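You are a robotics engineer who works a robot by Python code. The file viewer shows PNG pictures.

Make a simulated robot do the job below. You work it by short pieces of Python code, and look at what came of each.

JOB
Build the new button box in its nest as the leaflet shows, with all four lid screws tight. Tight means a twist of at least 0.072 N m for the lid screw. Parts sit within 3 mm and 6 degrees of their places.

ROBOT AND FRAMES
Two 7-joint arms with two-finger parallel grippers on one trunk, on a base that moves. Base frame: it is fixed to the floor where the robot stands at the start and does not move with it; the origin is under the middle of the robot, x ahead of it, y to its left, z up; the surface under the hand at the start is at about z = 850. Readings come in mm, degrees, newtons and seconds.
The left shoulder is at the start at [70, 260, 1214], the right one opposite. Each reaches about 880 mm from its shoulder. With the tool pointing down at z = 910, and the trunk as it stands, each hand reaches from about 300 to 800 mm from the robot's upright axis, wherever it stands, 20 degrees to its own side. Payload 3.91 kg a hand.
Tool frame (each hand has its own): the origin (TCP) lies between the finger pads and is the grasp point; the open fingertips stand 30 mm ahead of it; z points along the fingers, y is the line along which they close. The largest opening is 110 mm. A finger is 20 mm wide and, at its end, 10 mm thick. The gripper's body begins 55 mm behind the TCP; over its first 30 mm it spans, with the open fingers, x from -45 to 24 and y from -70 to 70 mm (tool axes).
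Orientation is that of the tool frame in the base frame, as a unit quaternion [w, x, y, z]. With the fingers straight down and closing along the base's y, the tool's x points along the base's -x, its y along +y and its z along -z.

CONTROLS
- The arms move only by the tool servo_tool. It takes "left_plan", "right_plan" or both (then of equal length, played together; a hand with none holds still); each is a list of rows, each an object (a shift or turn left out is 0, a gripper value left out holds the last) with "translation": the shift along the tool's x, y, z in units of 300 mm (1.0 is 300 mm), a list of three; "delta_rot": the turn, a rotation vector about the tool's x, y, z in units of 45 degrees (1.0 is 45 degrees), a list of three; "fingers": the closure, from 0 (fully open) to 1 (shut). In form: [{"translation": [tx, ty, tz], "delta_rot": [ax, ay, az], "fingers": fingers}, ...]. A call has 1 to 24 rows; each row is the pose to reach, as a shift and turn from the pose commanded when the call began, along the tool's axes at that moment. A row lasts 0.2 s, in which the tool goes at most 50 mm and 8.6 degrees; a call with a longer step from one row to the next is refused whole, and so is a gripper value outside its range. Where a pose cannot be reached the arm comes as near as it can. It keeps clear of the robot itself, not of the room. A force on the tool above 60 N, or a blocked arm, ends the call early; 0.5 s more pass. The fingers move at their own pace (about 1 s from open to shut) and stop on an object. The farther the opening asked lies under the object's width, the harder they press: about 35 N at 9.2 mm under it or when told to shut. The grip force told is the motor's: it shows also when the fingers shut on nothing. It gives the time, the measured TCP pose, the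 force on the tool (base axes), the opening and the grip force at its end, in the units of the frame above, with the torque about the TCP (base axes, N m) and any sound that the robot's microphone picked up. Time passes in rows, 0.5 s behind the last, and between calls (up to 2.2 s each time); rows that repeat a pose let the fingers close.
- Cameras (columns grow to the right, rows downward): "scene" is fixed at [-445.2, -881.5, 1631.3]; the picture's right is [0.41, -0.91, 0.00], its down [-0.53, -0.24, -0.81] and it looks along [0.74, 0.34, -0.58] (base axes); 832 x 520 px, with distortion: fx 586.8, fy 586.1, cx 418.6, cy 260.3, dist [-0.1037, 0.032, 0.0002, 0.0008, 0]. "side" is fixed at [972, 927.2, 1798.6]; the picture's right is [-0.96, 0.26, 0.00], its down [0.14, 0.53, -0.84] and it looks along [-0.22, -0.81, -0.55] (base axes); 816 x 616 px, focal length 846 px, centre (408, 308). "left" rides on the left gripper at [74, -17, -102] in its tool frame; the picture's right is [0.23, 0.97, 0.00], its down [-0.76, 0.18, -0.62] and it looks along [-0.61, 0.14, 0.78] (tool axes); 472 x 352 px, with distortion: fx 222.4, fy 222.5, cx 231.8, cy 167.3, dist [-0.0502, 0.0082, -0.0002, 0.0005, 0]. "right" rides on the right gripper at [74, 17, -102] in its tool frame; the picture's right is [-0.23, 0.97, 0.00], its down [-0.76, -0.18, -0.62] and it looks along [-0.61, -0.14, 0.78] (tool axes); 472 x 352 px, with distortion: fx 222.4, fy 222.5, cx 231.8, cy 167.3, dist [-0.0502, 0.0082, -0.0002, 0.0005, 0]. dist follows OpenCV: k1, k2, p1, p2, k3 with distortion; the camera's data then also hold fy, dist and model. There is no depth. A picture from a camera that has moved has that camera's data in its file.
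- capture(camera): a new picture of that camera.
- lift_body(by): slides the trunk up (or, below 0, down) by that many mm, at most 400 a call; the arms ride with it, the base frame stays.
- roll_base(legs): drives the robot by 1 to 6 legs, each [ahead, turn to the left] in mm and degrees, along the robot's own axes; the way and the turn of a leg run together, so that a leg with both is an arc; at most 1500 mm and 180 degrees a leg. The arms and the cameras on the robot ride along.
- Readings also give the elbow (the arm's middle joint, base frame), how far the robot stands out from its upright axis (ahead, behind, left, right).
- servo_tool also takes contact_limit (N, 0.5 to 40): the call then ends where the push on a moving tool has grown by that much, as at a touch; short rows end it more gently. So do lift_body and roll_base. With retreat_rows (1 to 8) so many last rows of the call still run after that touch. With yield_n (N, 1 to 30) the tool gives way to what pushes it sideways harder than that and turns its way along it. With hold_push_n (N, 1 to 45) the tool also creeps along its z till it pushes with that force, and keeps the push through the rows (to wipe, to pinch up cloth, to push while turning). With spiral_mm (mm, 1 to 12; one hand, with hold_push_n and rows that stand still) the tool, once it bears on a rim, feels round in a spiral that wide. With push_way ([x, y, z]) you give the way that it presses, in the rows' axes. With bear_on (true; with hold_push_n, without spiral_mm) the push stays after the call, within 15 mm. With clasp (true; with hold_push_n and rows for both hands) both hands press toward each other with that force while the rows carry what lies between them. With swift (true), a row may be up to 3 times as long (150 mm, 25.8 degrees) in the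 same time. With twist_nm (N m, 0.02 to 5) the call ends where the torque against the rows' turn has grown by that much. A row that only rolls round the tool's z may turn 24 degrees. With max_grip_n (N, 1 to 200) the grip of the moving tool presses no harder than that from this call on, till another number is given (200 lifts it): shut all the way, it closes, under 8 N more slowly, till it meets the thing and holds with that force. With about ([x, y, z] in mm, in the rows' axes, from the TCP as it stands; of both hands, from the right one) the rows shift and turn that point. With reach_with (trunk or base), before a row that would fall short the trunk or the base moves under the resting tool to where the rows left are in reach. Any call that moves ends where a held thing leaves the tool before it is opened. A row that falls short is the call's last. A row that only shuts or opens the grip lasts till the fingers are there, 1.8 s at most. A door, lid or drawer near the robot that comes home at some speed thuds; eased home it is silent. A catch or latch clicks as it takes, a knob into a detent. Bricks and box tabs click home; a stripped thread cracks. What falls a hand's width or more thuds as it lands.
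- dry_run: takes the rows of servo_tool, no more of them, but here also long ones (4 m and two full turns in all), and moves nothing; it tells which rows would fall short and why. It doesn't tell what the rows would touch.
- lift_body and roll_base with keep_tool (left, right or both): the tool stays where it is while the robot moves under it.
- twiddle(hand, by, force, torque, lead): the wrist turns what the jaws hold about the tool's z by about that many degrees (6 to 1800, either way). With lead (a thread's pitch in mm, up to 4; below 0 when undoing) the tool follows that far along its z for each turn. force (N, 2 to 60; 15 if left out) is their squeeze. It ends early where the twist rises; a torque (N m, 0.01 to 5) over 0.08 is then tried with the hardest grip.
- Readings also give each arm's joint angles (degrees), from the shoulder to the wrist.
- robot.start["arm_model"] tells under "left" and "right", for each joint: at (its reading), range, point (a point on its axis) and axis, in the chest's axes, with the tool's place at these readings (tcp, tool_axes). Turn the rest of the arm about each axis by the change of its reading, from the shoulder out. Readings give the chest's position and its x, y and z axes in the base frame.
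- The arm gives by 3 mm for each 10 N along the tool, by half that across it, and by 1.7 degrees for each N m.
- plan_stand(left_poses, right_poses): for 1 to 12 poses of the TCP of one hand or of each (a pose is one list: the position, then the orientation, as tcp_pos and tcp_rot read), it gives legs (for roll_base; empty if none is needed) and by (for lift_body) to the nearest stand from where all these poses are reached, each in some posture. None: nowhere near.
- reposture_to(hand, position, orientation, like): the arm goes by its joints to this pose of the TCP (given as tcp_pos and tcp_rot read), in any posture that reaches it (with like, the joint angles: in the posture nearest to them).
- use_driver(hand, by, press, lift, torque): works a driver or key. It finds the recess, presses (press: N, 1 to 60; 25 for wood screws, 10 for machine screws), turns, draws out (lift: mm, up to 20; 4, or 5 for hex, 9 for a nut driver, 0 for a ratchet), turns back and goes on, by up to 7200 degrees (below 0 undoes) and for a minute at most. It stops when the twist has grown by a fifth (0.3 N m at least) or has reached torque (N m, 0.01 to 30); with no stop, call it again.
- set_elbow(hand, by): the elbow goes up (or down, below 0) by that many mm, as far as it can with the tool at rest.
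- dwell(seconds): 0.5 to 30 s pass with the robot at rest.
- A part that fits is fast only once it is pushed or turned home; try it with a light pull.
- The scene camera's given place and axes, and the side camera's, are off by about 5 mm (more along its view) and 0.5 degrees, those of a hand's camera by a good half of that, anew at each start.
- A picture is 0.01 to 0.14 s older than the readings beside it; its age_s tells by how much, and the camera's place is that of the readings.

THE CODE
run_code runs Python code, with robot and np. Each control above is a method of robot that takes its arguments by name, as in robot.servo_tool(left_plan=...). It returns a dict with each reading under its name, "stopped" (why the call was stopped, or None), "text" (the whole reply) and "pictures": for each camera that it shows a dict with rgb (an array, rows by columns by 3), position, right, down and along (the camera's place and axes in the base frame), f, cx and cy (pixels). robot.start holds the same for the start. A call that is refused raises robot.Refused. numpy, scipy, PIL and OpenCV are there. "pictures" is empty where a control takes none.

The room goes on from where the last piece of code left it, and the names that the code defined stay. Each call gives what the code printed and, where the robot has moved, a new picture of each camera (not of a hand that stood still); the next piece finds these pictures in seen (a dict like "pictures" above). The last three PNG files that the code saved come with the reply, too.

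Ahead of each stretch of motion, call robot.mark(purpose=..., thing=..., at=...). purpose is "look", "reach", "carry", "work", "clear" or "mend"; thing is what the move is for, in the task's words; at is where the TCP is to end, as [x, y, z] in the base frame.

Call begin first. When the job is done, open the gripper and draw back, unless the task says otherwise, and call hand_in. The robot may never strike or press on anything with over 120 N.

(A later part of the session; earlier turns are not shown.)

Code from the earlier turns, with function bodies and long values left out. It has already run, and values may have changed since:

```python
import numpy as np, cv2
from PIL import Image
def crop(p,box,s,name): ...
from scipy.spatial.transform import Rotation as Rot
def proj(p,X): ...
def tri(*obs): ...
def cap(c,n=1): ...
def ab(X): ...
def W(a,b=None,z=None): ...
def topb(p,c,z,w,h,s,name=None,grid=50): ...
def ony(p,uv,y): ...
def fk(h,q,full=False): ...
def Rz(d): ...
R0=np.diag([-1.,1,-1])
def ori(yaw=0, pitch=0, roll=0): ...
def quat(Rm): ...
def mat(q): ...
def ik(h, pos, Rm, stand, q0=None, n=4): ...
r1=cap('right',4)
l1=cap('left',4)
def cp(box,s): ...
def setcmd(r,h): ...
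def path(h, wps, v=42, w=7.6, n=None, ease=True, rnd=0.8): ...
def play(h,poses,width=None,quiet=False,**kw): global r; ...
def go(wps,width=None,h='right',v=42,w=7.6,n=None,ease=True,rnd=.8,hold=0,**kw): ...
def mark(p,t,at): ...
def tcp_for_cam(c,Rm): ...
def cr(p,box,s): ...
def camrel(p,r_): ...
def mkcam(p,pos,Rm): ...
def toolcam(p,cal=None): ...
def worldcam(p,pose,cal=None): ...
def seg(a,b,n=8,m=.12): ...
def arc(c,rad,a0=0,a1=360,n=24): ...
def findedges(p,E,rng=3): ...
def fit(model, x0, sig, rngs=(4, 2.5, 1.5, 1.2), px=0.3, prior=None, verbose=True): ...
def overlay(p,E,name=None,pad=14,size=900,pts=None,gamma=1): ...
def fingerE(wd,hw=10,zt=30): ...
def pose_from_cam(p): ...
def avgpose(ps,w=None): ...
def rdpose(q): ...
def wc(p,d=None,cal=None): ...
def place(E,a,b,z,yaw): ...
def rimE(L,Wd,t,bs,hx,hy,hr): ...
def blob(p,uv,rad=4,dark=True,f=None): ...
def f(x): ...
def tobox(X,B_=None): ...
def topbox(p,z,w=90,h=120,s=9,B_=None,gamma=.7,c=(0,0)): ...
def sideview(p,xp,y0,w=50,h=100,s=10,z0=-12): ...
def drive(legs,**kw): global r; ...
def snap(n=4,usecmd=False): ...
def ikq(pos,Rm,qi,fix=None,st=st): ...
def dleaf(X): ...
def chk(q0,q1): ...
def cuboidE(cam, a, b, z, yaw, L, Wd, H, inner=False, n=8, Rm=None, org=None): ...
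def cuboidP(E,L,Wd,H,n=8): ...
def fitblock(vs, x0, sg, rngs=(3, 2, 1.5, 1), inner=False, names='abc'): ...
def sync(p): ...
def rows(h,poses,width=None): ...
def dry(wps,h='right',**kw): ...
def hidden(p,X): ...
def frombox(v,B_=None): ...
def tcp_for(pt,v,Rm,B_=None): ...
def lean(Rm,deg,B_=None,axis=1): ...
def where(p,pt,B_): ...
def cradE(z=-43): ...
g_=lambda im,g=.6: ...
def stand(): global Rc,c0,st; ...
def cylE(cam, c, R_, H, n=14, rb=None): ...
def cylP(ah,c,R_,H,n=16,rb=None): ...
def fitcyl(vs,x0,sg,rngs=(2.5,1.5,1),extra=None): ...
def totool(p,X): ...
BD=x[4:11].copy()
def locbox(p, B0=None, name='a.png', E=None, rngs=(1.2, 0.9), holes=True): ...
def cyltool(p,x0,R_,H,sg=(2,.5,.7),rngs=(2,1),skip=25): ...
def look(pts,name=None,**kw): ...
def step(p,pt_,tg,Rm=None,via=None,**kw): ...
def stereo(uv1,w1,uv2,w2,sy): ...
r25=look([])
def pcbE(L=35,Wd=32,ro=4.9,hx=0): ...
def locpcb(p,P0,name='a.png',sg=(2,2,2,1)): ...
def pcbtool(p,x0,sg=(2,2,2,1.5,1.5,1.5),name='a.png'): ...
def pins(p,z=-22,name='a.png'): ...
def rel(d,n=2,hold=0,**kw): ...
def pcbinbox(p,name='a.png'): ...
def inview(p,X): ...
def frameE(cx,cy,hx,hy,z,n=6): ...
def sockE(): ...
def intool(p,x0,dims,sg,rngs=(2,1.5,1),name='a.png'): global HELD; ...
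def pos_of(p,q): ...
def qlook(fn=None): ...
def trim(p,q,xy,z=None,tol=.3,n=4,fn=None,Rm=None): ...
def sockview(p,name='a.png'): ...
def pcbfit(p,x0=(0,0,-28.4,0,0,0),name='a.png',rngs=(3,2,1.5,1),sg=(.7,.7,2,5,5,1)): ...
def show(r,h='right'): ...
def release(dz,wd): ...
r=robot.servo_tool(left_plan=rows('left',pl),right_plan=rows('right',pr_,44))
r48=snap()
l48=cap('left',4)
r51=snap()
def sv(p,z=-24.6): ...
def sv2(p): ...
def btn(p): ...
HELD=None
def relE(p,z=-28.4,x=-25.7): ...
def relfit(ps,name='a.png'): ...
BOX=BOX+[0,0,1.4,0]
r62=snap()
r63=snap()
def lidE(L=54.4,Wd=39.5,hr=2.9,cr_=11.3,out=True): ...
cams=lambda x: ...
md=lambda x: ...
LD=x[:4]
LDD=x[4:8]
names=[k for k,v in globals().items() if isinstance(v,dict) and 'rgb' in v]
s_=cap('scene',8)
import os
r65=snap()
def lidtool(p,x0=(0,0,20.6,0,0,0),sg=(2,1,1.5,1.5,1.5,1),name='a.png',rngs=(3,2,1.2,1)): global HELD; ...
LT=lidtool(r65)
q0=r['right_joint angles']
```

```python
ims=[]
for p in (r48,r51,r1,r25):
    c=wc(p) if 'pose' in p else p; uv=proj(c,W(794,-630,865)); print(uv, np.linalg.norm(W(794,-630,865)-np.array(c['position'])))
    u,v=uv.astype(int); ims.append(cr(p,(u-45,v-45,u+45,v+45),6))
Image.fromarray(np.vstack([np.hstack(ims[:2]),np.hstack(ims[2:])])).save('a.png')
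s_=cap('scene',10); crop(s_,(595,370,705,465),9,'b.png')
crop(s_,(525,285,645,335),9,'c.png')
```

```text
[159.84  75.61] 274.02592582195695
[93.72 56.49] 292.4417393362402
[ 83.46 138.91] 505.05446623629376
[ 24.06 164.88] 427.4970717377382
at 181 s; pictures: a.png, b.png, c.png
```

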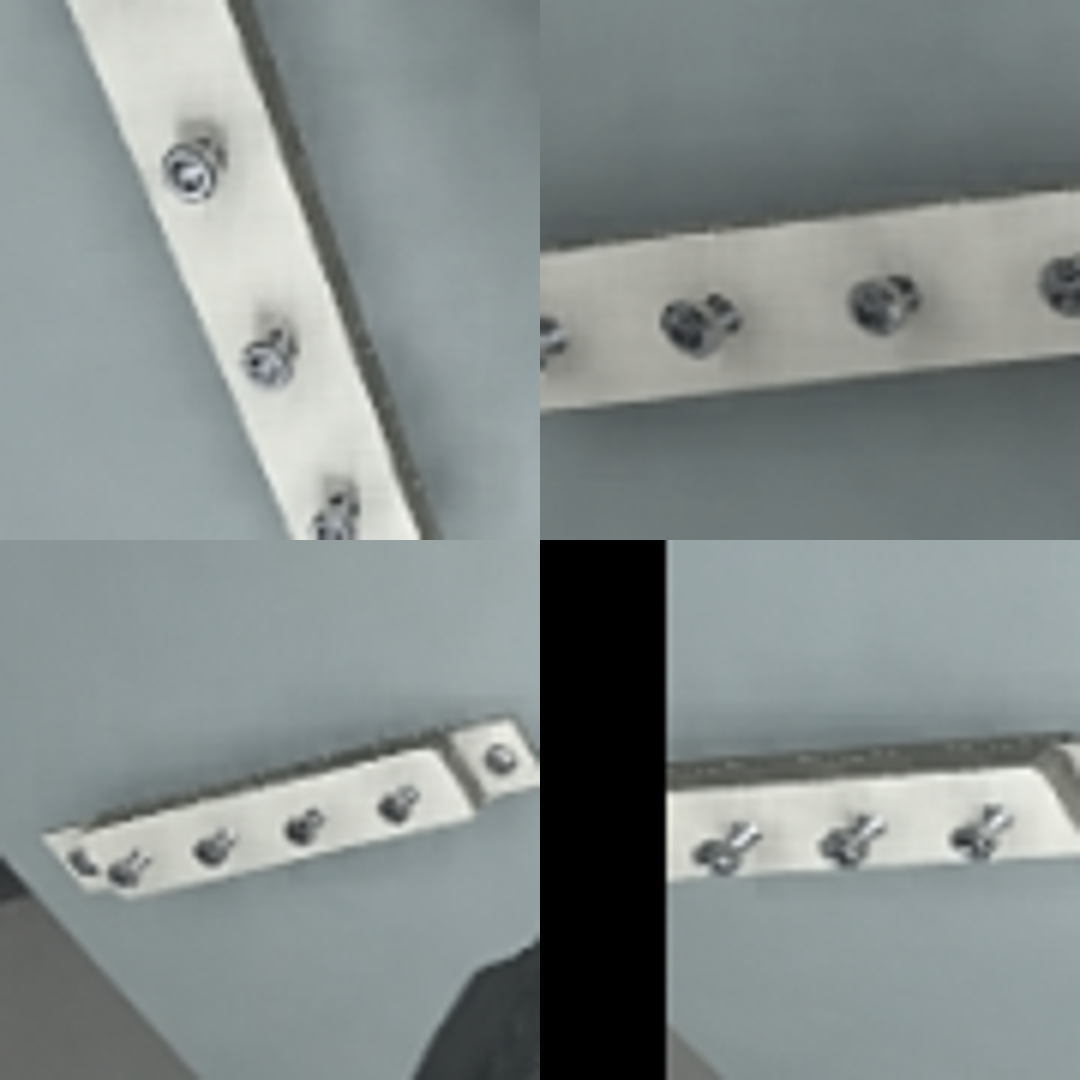

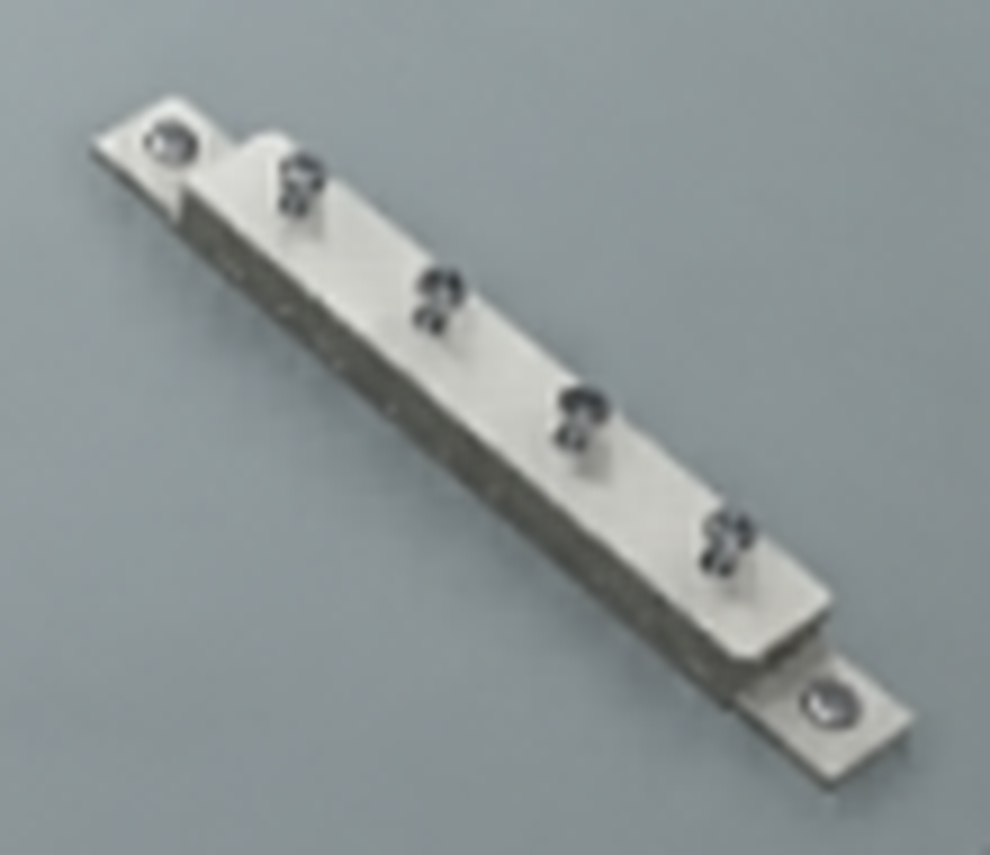

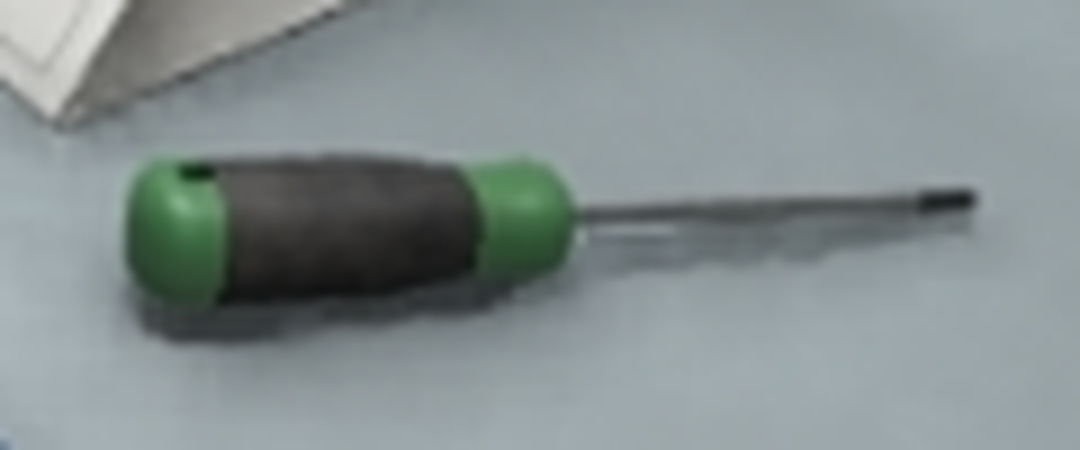

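```python
LP=LT[:3].copy(); RL=ori(BOX[3]+180)
tg=tcp_for(LP,(0,0,17+12),RL); print(tg)
mark('carry','lid',tcp_for(LP,(0,0,13),RL))
go([((LD[0],LD[1],905),None),((LD[0]+12,LD[1]-25,985),ori(150))],v=32,w=8.3)
assert r['right_gripper_width']>77 and not r['stopped']
r66=snap(); lidtool(r66,LT,name=None)
d_=cap('side',4); uv=proj(d_,W(LD[0]+12,LD[1]-25,960)).astype(int); crop(d_,(uv[0]-60,uv[1]-50,uv[0]+60,uv[1]+50),8,'b.png')
drive([[0,-47]])
wps=[((tg[0]+4,tg[1]+15,980),ori(172)),(tg,RL)]
if dry(wps,v=36,w=8.3): go(wps,v=36,w=8.3)
r67=snap(); LT=lidtool(r67,LT); LP=LT[:3].copy(); crop(r67,(0,0,472,352),2.2,'c.png')
```

```text
[ 670.93 -337.45  957.88]
t 182.5 stop None | ab [710.74 171.72 982.5 ] ypr [150.32   0.04   0.16] F [ 0.83  0.21 -1.1 ] T [ 0.   -0.02  0.01] w 79.1 g 22.2
   read-cmd [ 1.94 -0.47 -2.5 ] q [110.9, 8.3, -110.7, 117.1, -65.3, 10.8, 80.1]
    right joints allow a turn about the tool's z of : [90.0, -250.0]
fit [ 0.64  0.23 19.96  0.29 -1.19 -0.22] +- [0.06 0.05 0.15 0.35 0.25 0.08] n 71 / 75 med px 0.24
t 185.2 stop None | ab [ 712.87 -172.51  983.5 ] ypr [102.    -0.19   0.13] F [-0.33  0.99  0.6 ] T [-0.02 -0.    0.01] w 79.1 g 22.6
   chest [ 316.94   -2.82 1214.2 ] heading -14.59 left [ 756.87  171.91 1157.8 ]
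every row is in reach
t 187.9 stop None | ab [ 670.97 -339.31  955.8 ] ypr [-178.61    0.03   -0.11] F [-0.16 -0.48 -1.2 ] T [ 0.02 -0.01  0.02] w 79.1 g 22.4
   read-cmd [ 0.04 -1.87 -2.08] q [112.8, 32.8, -122.5, 127.3, -63.2, 3.7, -16.0]
    right joints allow a turn about the tool's z of : [190.0, -150.0]
fit [ 0.73  0.24 20.05 -0.07 -0.5  -0.06] +- [0.05 0.05 0.14 0.34 0.21 0.07] n 71 / 75 med px 0.19
a.png origin [133  22] scale 5
at 188 s; pictures: scene, right, left, side, b.png, a.png, c.png
```

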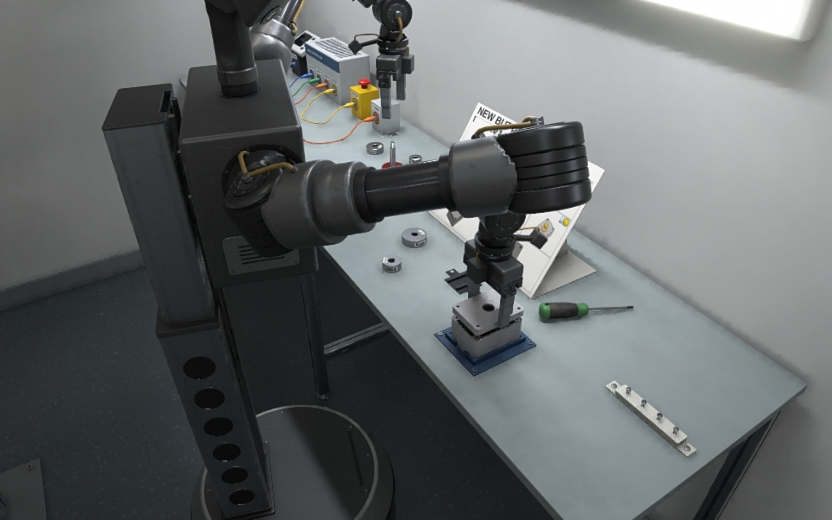

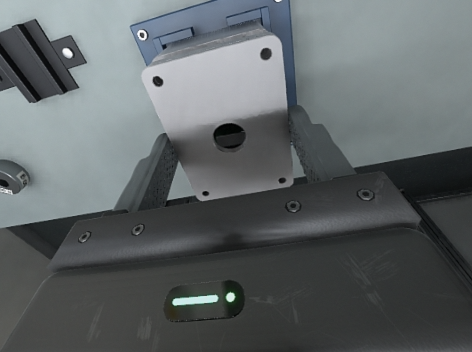

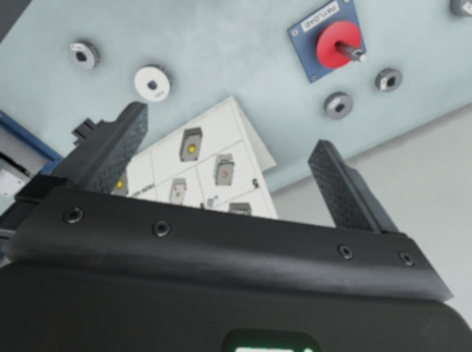

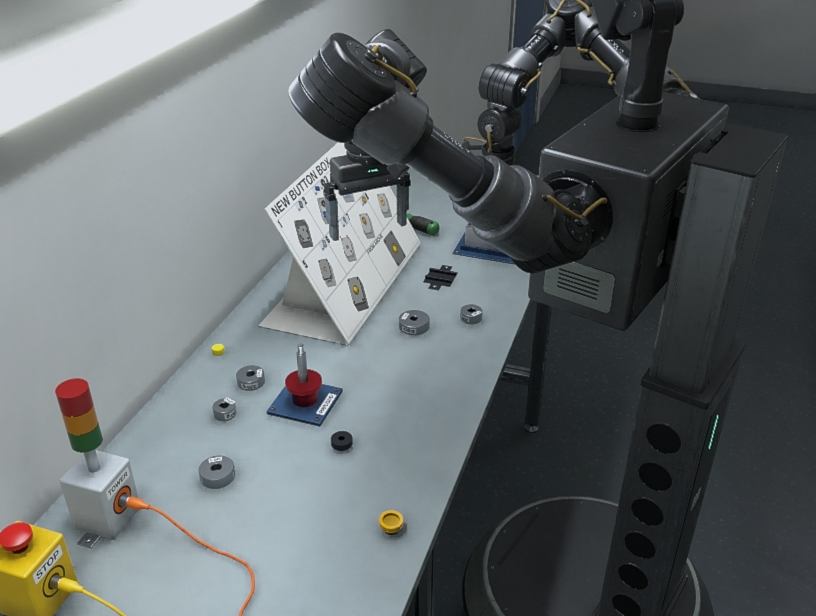

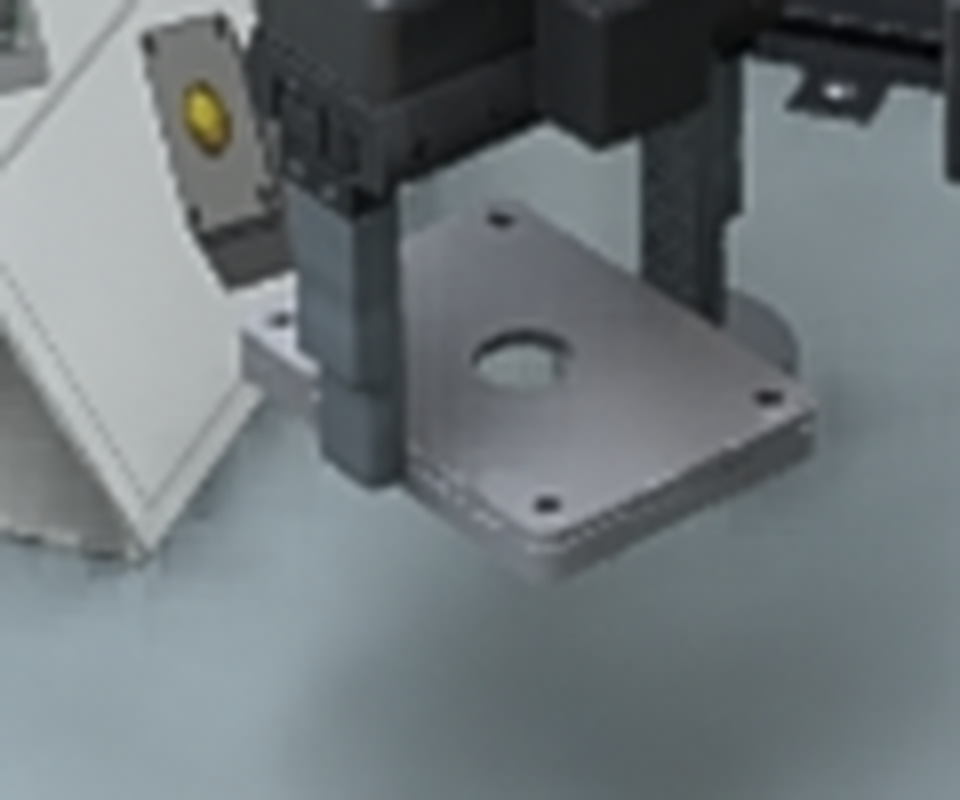

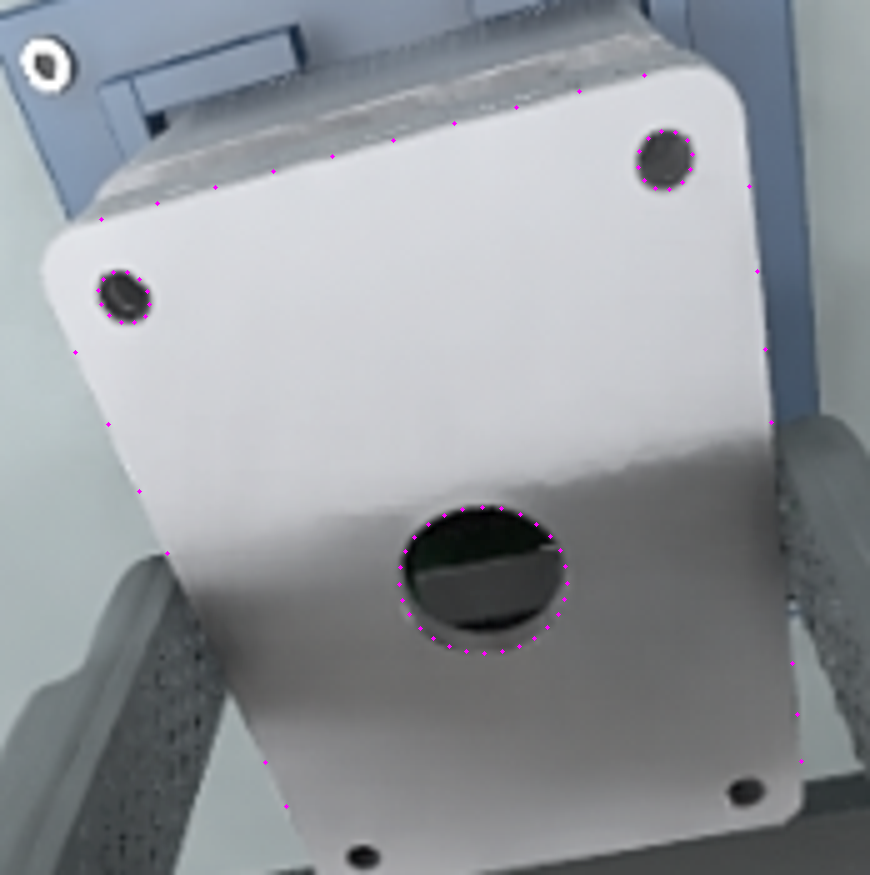

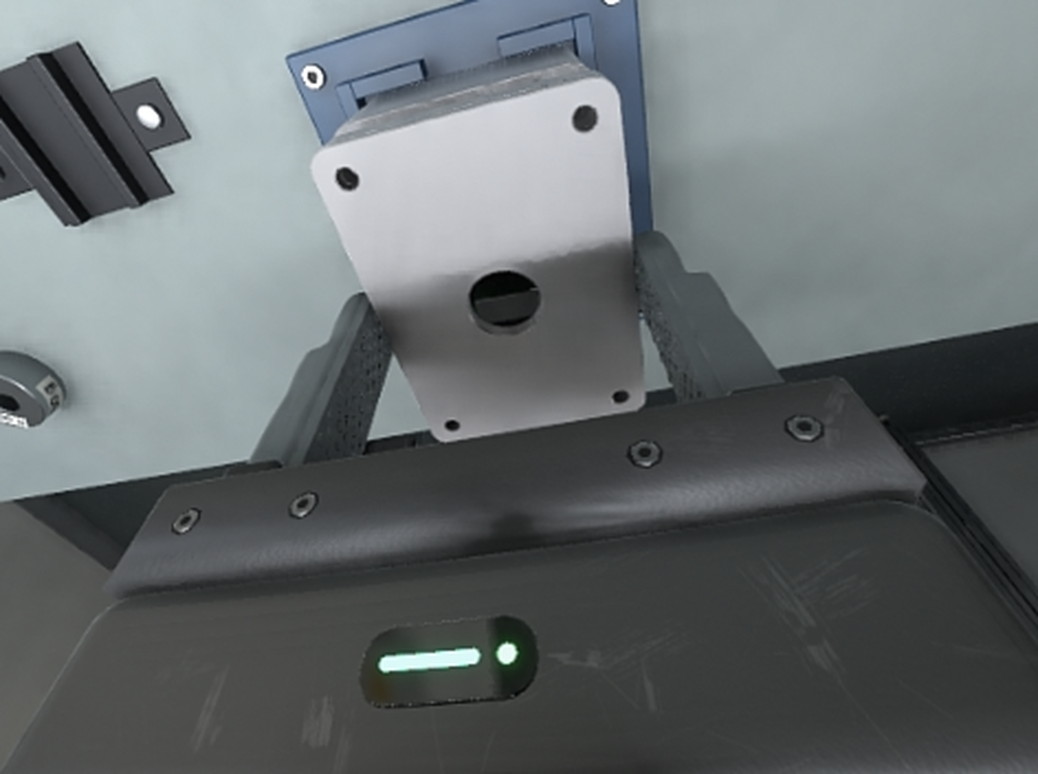

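```python
HELD=None
ims=[]
for nm in ['r51','r52','r56','r57','r61','r62']:
    p=globals()[nm]; print(nm, ab(p['pose'][0]), p['w']); ims.append(p['rgb'])
Image.fromarray(np.vstack([np.hstack(ims[:3]),np.hstack(ims[3:])])).save('a.png')
Image.fromarray(np.hstack([topbox(wc(p),-52,150,170,5) for p in (r62,r67)])).save('b.png')
s_=cap('scene',8); crop(s_,(425,280,545,380),9,'c.png')
```

```text
r51 [ 829.57 -489.05 1006.5 ] 24.9
r52 [ 689.12 -418.37 1006.22] 24.9
r56 [ 645.73 -335.32  919.6 ] 24.9
r57 [ 645.36 -335.2   915.71] 24.9
r61 [ 684.43 -314.03 1000.67] 43.1
r62 [ 709.6   214.59 1025.41] 102.4
at 188 s; pictures: a.png, b.png, c.png
```

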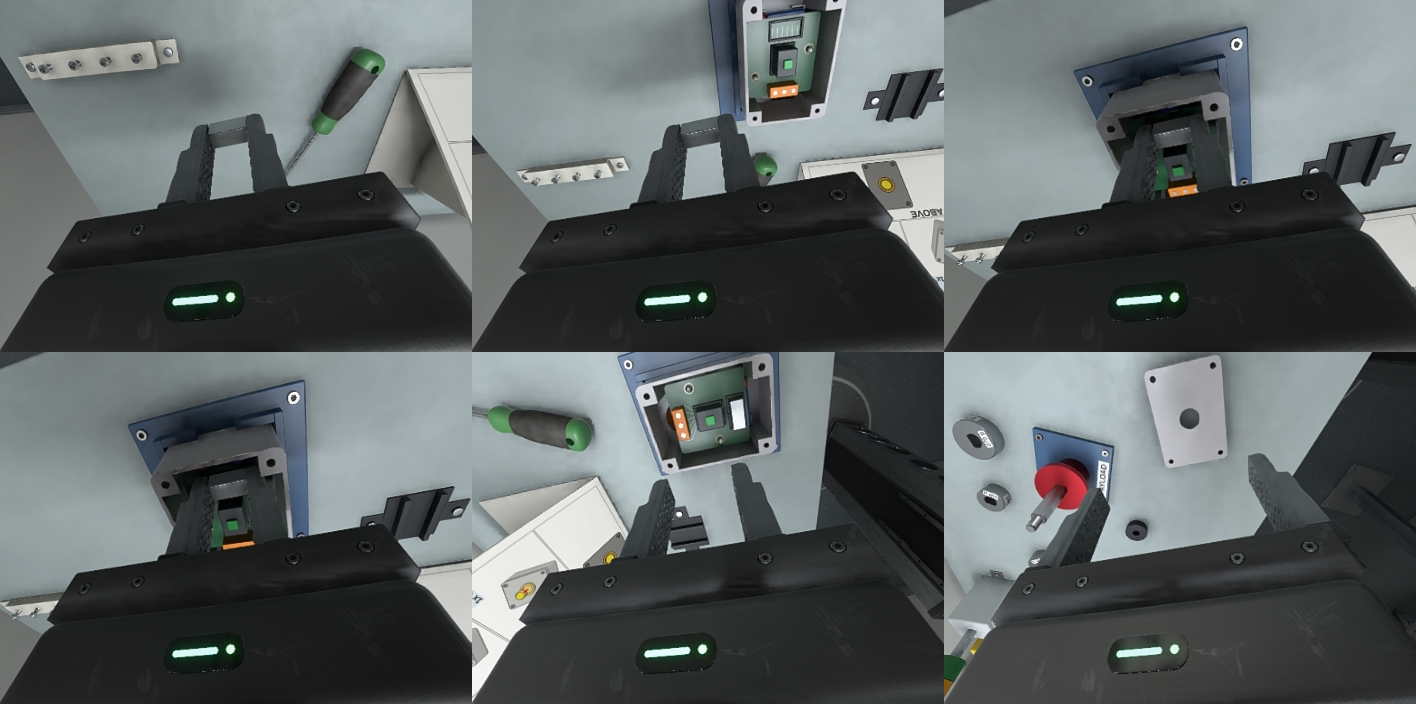

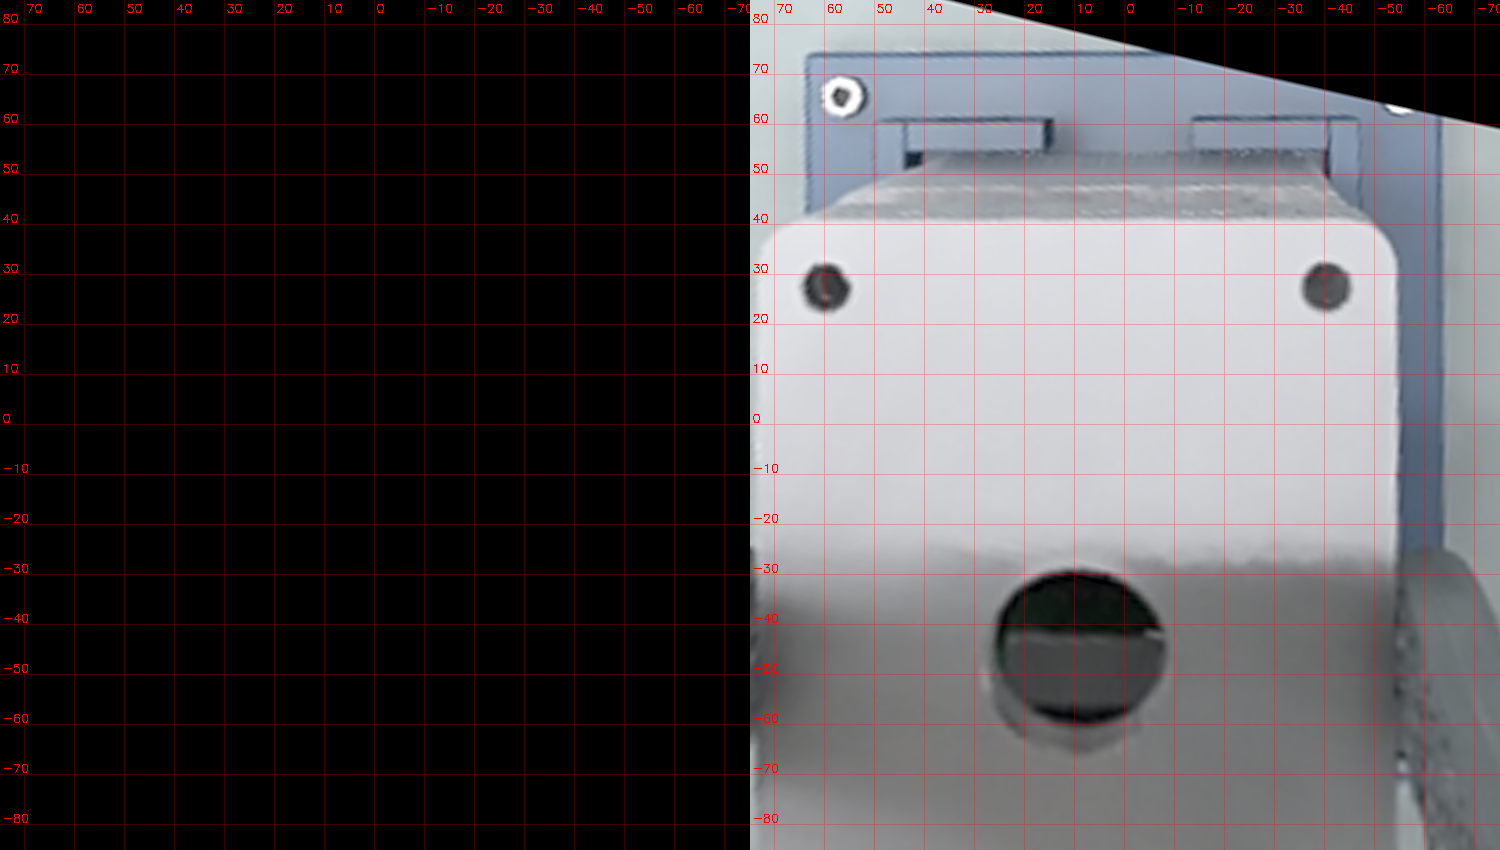

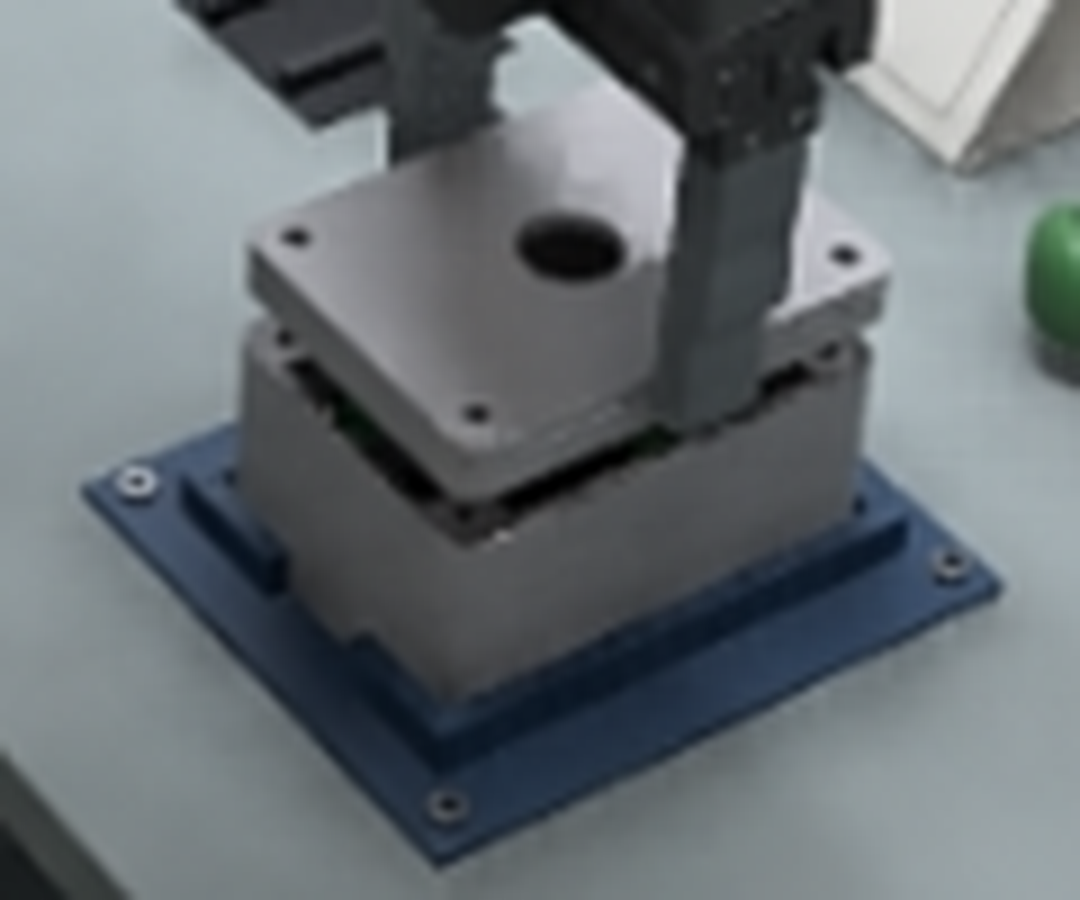

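```python
import copy
def nestE(cx,cy,hx,hy,z,sx,sy,sz,sr):
    return np.vstack([frameE(cx,cy,hx,hy,z,16)]+[arc((cx+s*sx,cy+u*sy,sz),sr,n=14) for s in (1,-1) for u in (1,-1)])
def boxhid(p,X,top=0,m=2.5):
    o=tobox(np.array(wc(p)['position'])); d=np.array([tobox(x) for x in X])-o
    lo=np.array([-BD[0],-BD[1],-52])-m;hi=np.array([BD[0],BD[1],top])+m
    t0=(lo-o)/d;t1=(hi-o)/d;a=np.minimum(t0,t1).max(1);b=np.maximum(t0,t1).min(1); return (a<b)&(a<1)&(b>0)
vs=[]
for nm in ['r52','r53','r54','r56','r61']:
    p=dict(globals()[nm]); HELD=((-8,-13,15),(8,13,45)) if nm!='r61' else None
    for k in range(2): locbox(p,name=None)
    vs.append(p)
HELD=None
x0=[0,0,73.5,63.5,-52.6,65.9,55.9,-50.5,4.3]
ms=[]
for p in vs:
    X=place(nestE(*x0),*BOX)[:,0]; ms.append(~(hidden(p,X)|boxhid(p,X)))
NE=fit(lambda x:[(wc(p),place(nestE(*x),*BOX)[m]) for p,m in zip(vs,ms)],x0,[1,1,1,1,2,1,1,2,.5],rngs=(2,1.2,1))
overlay(wc(vs[2]),place(nestE(*NE),*BOX)[ms[2]],'b.png')
def locnest(p,top=14,name='a.png'):
    E=place(nestE(*NE),*BOX); X=E[:,0]; E=E[~(hidden(p,X)|boxhid(p,X,top))]
    d=fit(lambda d:[(wc(p,d),E)],np.zeros(6),[2,2,1,.06,.06,.15],rngs=(2.5,1.5,1),px=.5)
    p['pose']=(p['pose'][0]+W(d[:3]),Rot.from_rotvec(W(np.radians(d[3:6]))).as_matrix()@p['pose'][1])
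    if name: overlay(wc(p),E,name,size=1000,gamma=.7)
    e=Rot.from_matrix(Rz(35-BOX[3])@p['pose'][1]@R0).as_euler('ZYX',degrees=True); print('tool ypr in box',e*[1,-1,1])
HELD=((-54,-39.6,20),(55.2,39.8,33))
locnest(r67); where(r67,LP,BOX)
```

```text
fit [ 1.1   0.6  -0.42  0.01  0.01 -0.02] +- [0.19 0.15 0.26 0.08 0.08 0.07] n 136 / 168 med px 0.11
fit [ 0.01 -0.03 -0.01  0.01  0.01 -0.01] +- [0.19 0.15 0.26 0.08 0.08 0.07] n 136 / 168 med px 0.11
fit [ 1.06 -0.28 -0.41  0.01 -0.   -0.02] +- [0.12 0.08 0.26 0.08 0.08 0.1 ] n 76 / 77 med px 0.20
fit [ 0.01 -0.01 -0.01  0.01 -0.    0.  ] +- [0.12 0.07 0.25 0.08 0.08 0.09] n 78 / 79 med px 0.20
fit [ 1.09 -0.29 -0.46  0.01 -0.   -0.  ] +- [0.11 0.06 0.23 0.08 0.08 0.09] n 76 / 79 med px 0.19
fit [ 0.01 -0.   -0.02  0.01 -0.    0.01] +- [0.11 0.06 0.23 0.08 0.08 0.09] n 76 / 79 med px 0.20
fit [ 1.1  -0.28 -0.47  0.   -0.01 -0.  ] +- [0.11 0.06 0.2  0.08 0.08 0.09] n 76 / 77 med px 0.11
fit [-0.01  0.    0.01 -0.   -0.01  0.  ] +- [0.1  0.06 0.2  0.08 0.08 0.09] n 78 / 79 med px 0.20
fit [-0.   -0.06 -0.01  0.04 -0.    0.  ] +- [0.15 0.14 0.17 0.08 0.08 0.06] n 164 / 164 med px 0.10
fit [-0.01 -0.06  0.01  0.04 -0.    0.  ] +- [0.15 0.14 0.17 0.08 0.08 0.06] n 164 / 164 med px 0.10
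fit [  0.75   0.28  74.54  64.63 -54.95  65.45  55.63 -50.9    3.75] +- [0.07 0.03 0.07 0.05 0.17 0.05 0.06 0.2  0.02] n 237 / 315 med px 0.10
b.png origin [127  14] scale 4
fit [ 0.5  -0.1  -0.32 -0.   -0.   -0.03] +- [0.16 0.18 0.36 0.06 0.06 0.12] n 34 / 56 med px 0.11
a.png origin [123   0] scale 5
tool ypr in box [-179.99    0.02   -0.06]
held point in box [-0.21 -2.12 27.42]
at 188 s; pictures: b.png, a.png
```

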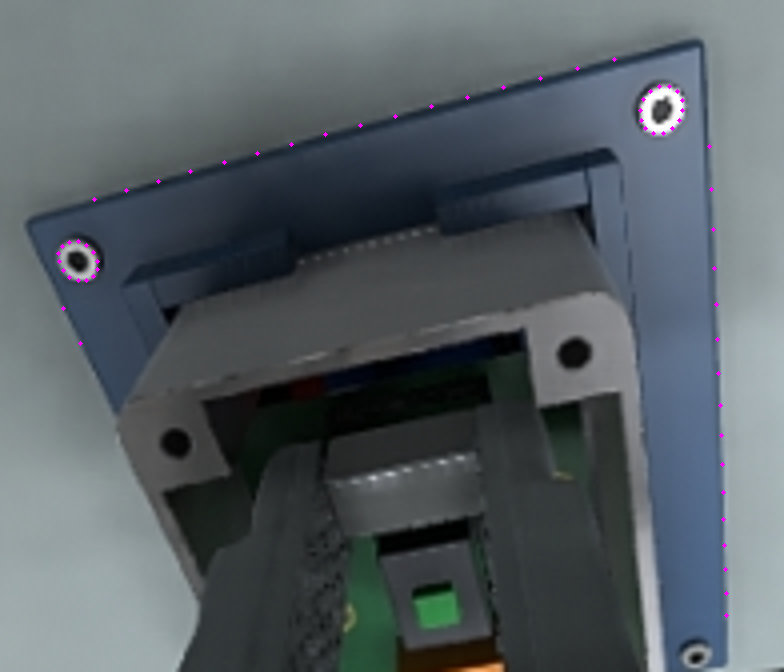

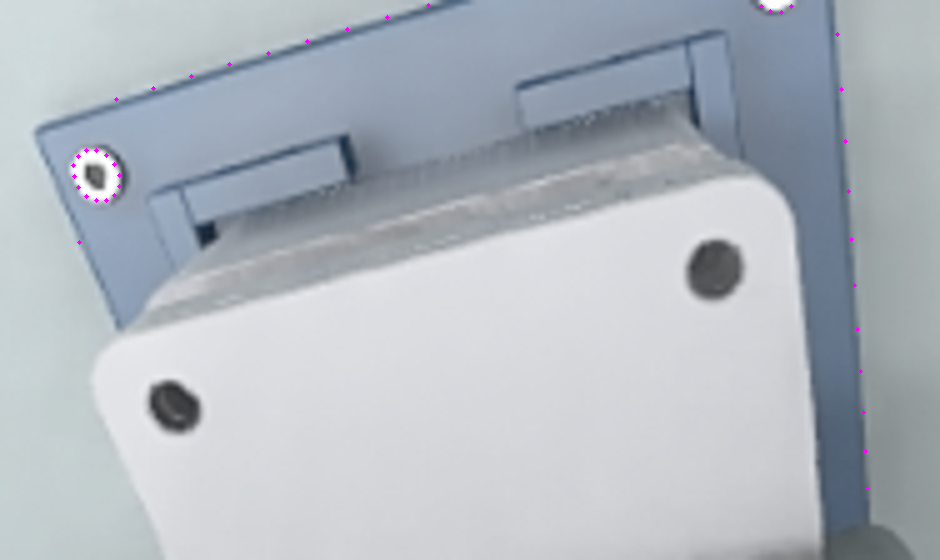

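```python
step(r67,LP,(0,0,20),RL,n=2,ease=False)
r68=snap(6); locnest(r68,name=None); where(r68,LP,BOX)
Image.fromarray(np.vstack([topbox(wc(p),0,100,30,12,c=(52,0),gamma=1.3) for p in (r67,r68)])).save('b.png')
s_=cap('scene',8); crop(s_,(440,285,535,365),11,'c.png')
```

```text
t 188.7 stop None | ab [ 670.31 -337.33  949.4 ] ypr [-178.72    0.14   -0.08] F [-0.07  0.44 -0.2 ] T [ 0.   -0.04 -0.02] w 79.1 g 22.7
   read-cmd [-0.72  0.06  0.73] q [111.7, 32.4, -122.6, 127.2, -63.0, 2.7, -15.7]
    right joints allow a turn about the tool's z of : [180.0, -150.0]
fit [ 0.61  0.7  -0.19  0.   -0.    0.08] +- [0.15 0.17 0.35 0.06 0.06 0.12] n 34 / 56 med px 0.10
tool ypr in box [-179.9     0.06   -0.01]
held point in box [-0.09  0.17 20.77]
at 189 s; pictures: scene, right, side, b.png, c.png
```

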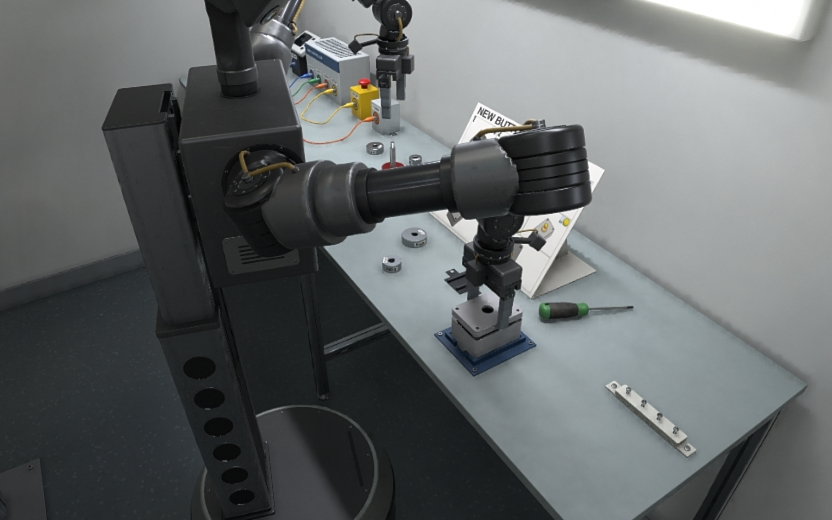

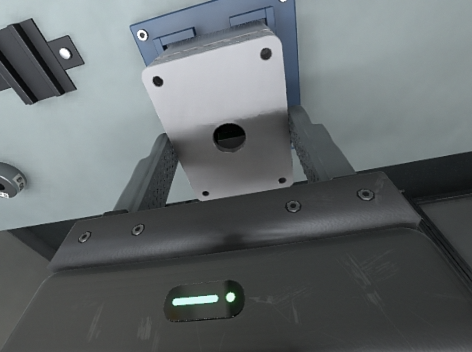

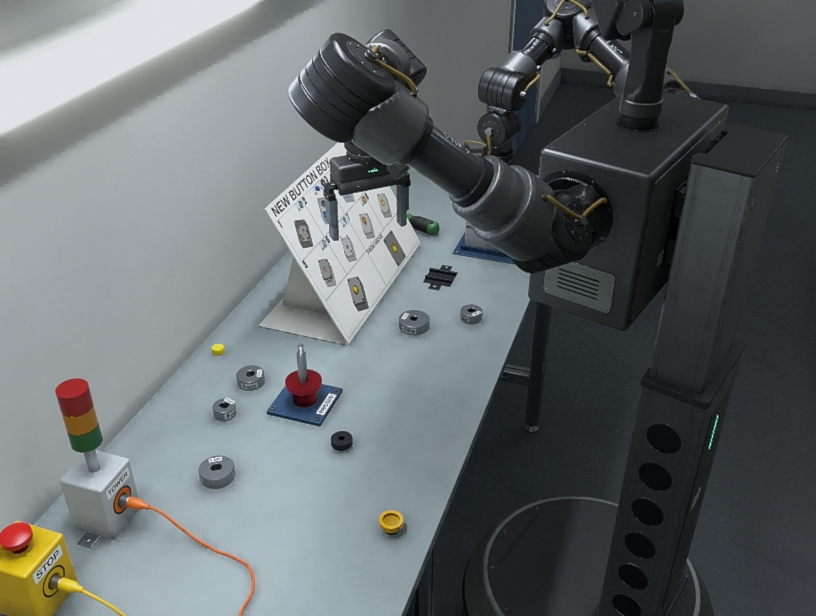

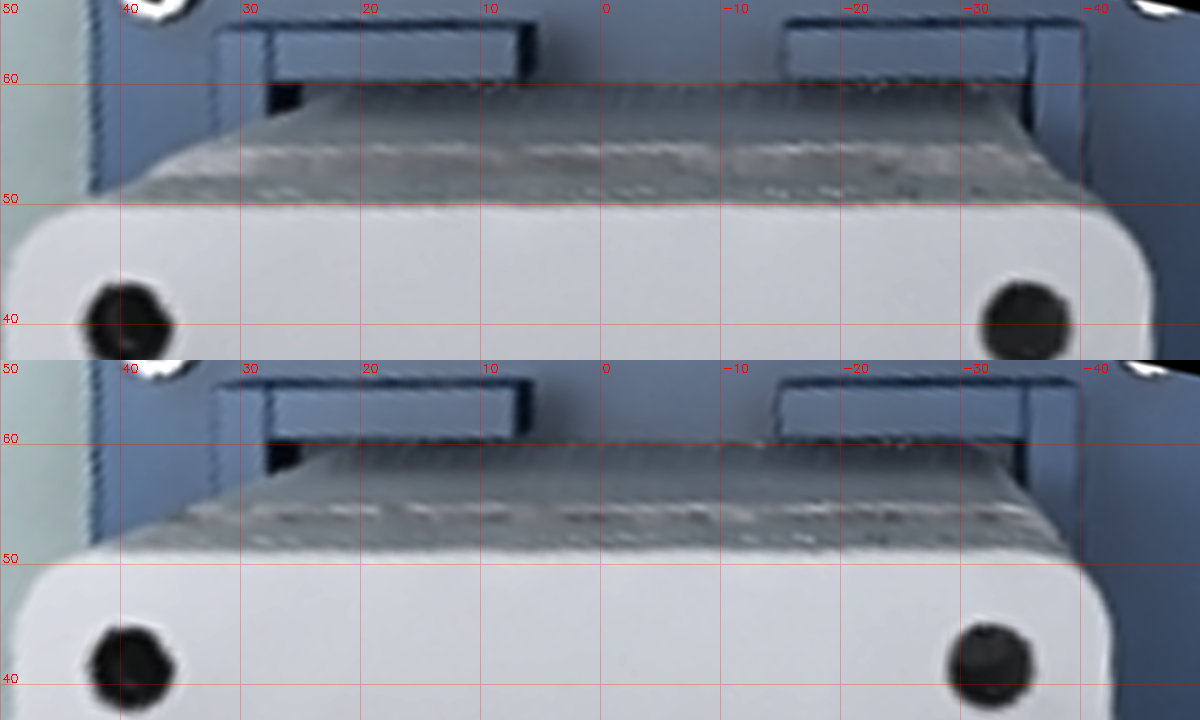

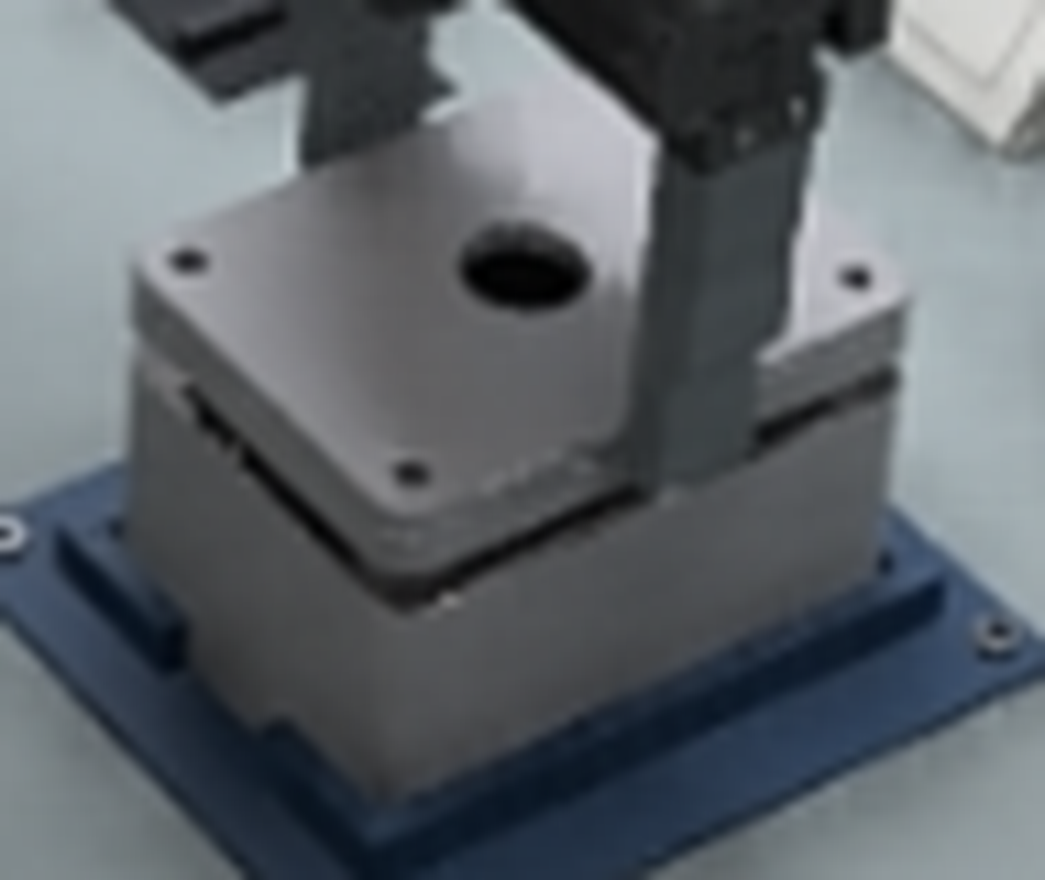

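```python
step(r68,LP,(0,0.1,9),v=2,ease=False,contact_limit=5)
r69=snap(6); LT=lidtool(r69,LT,name=None); LP=LT[:3].copy(); locnest(r69,name=None); where(r69,LP,BOX)
s_=cap('scene',8); crop(s_,(440,285,535,365),11,'c.png')
```

```text
t 190.1 stop stopped in row 5 (right hand): the force on the tool changed by as much as was asked; the commanded pose now lies on the row's line, as far along as the tool got | ab [ 672.04 -336.49  945.4 ] ypr [-178.72   -0.      0.  ] F [-0.97  0.17 -0.3 ] T [-0.   -0.1  -0.05] w 79.1 g 22.5
   read-cmd [0. 0. 0.] q [111.1, 32.3, -122.6, 126.7, -62.9, 2.2, -16.0]
    right joints allow a turn about the tool's z of : [190.0, -150.0]
    stopped in row 5 (right hand) : the force on the tool changed by as much as was asked; the commanded pose now lies on the row's line, as far along as the tool got
fit [ 0.75  0.22 20.26 -0.09 -0.21 -0.07] +- [0.05 0.05 0.14 0.34 0.22 0.08] n 74 / 74 med px 0.18
fit [ 0.09 -0.05 -0.23 -0.   -0.    0.01] +- [0.13 0.16 0.32 0.06 0.06 0.09] n 38 / 55 med px 0.12
tool ypr in box [-180.     -0.02    0.  ]
held point in box [ 1.59  0.72 16.82]
at 190 s; pictures: scene, right, side, c.png
```

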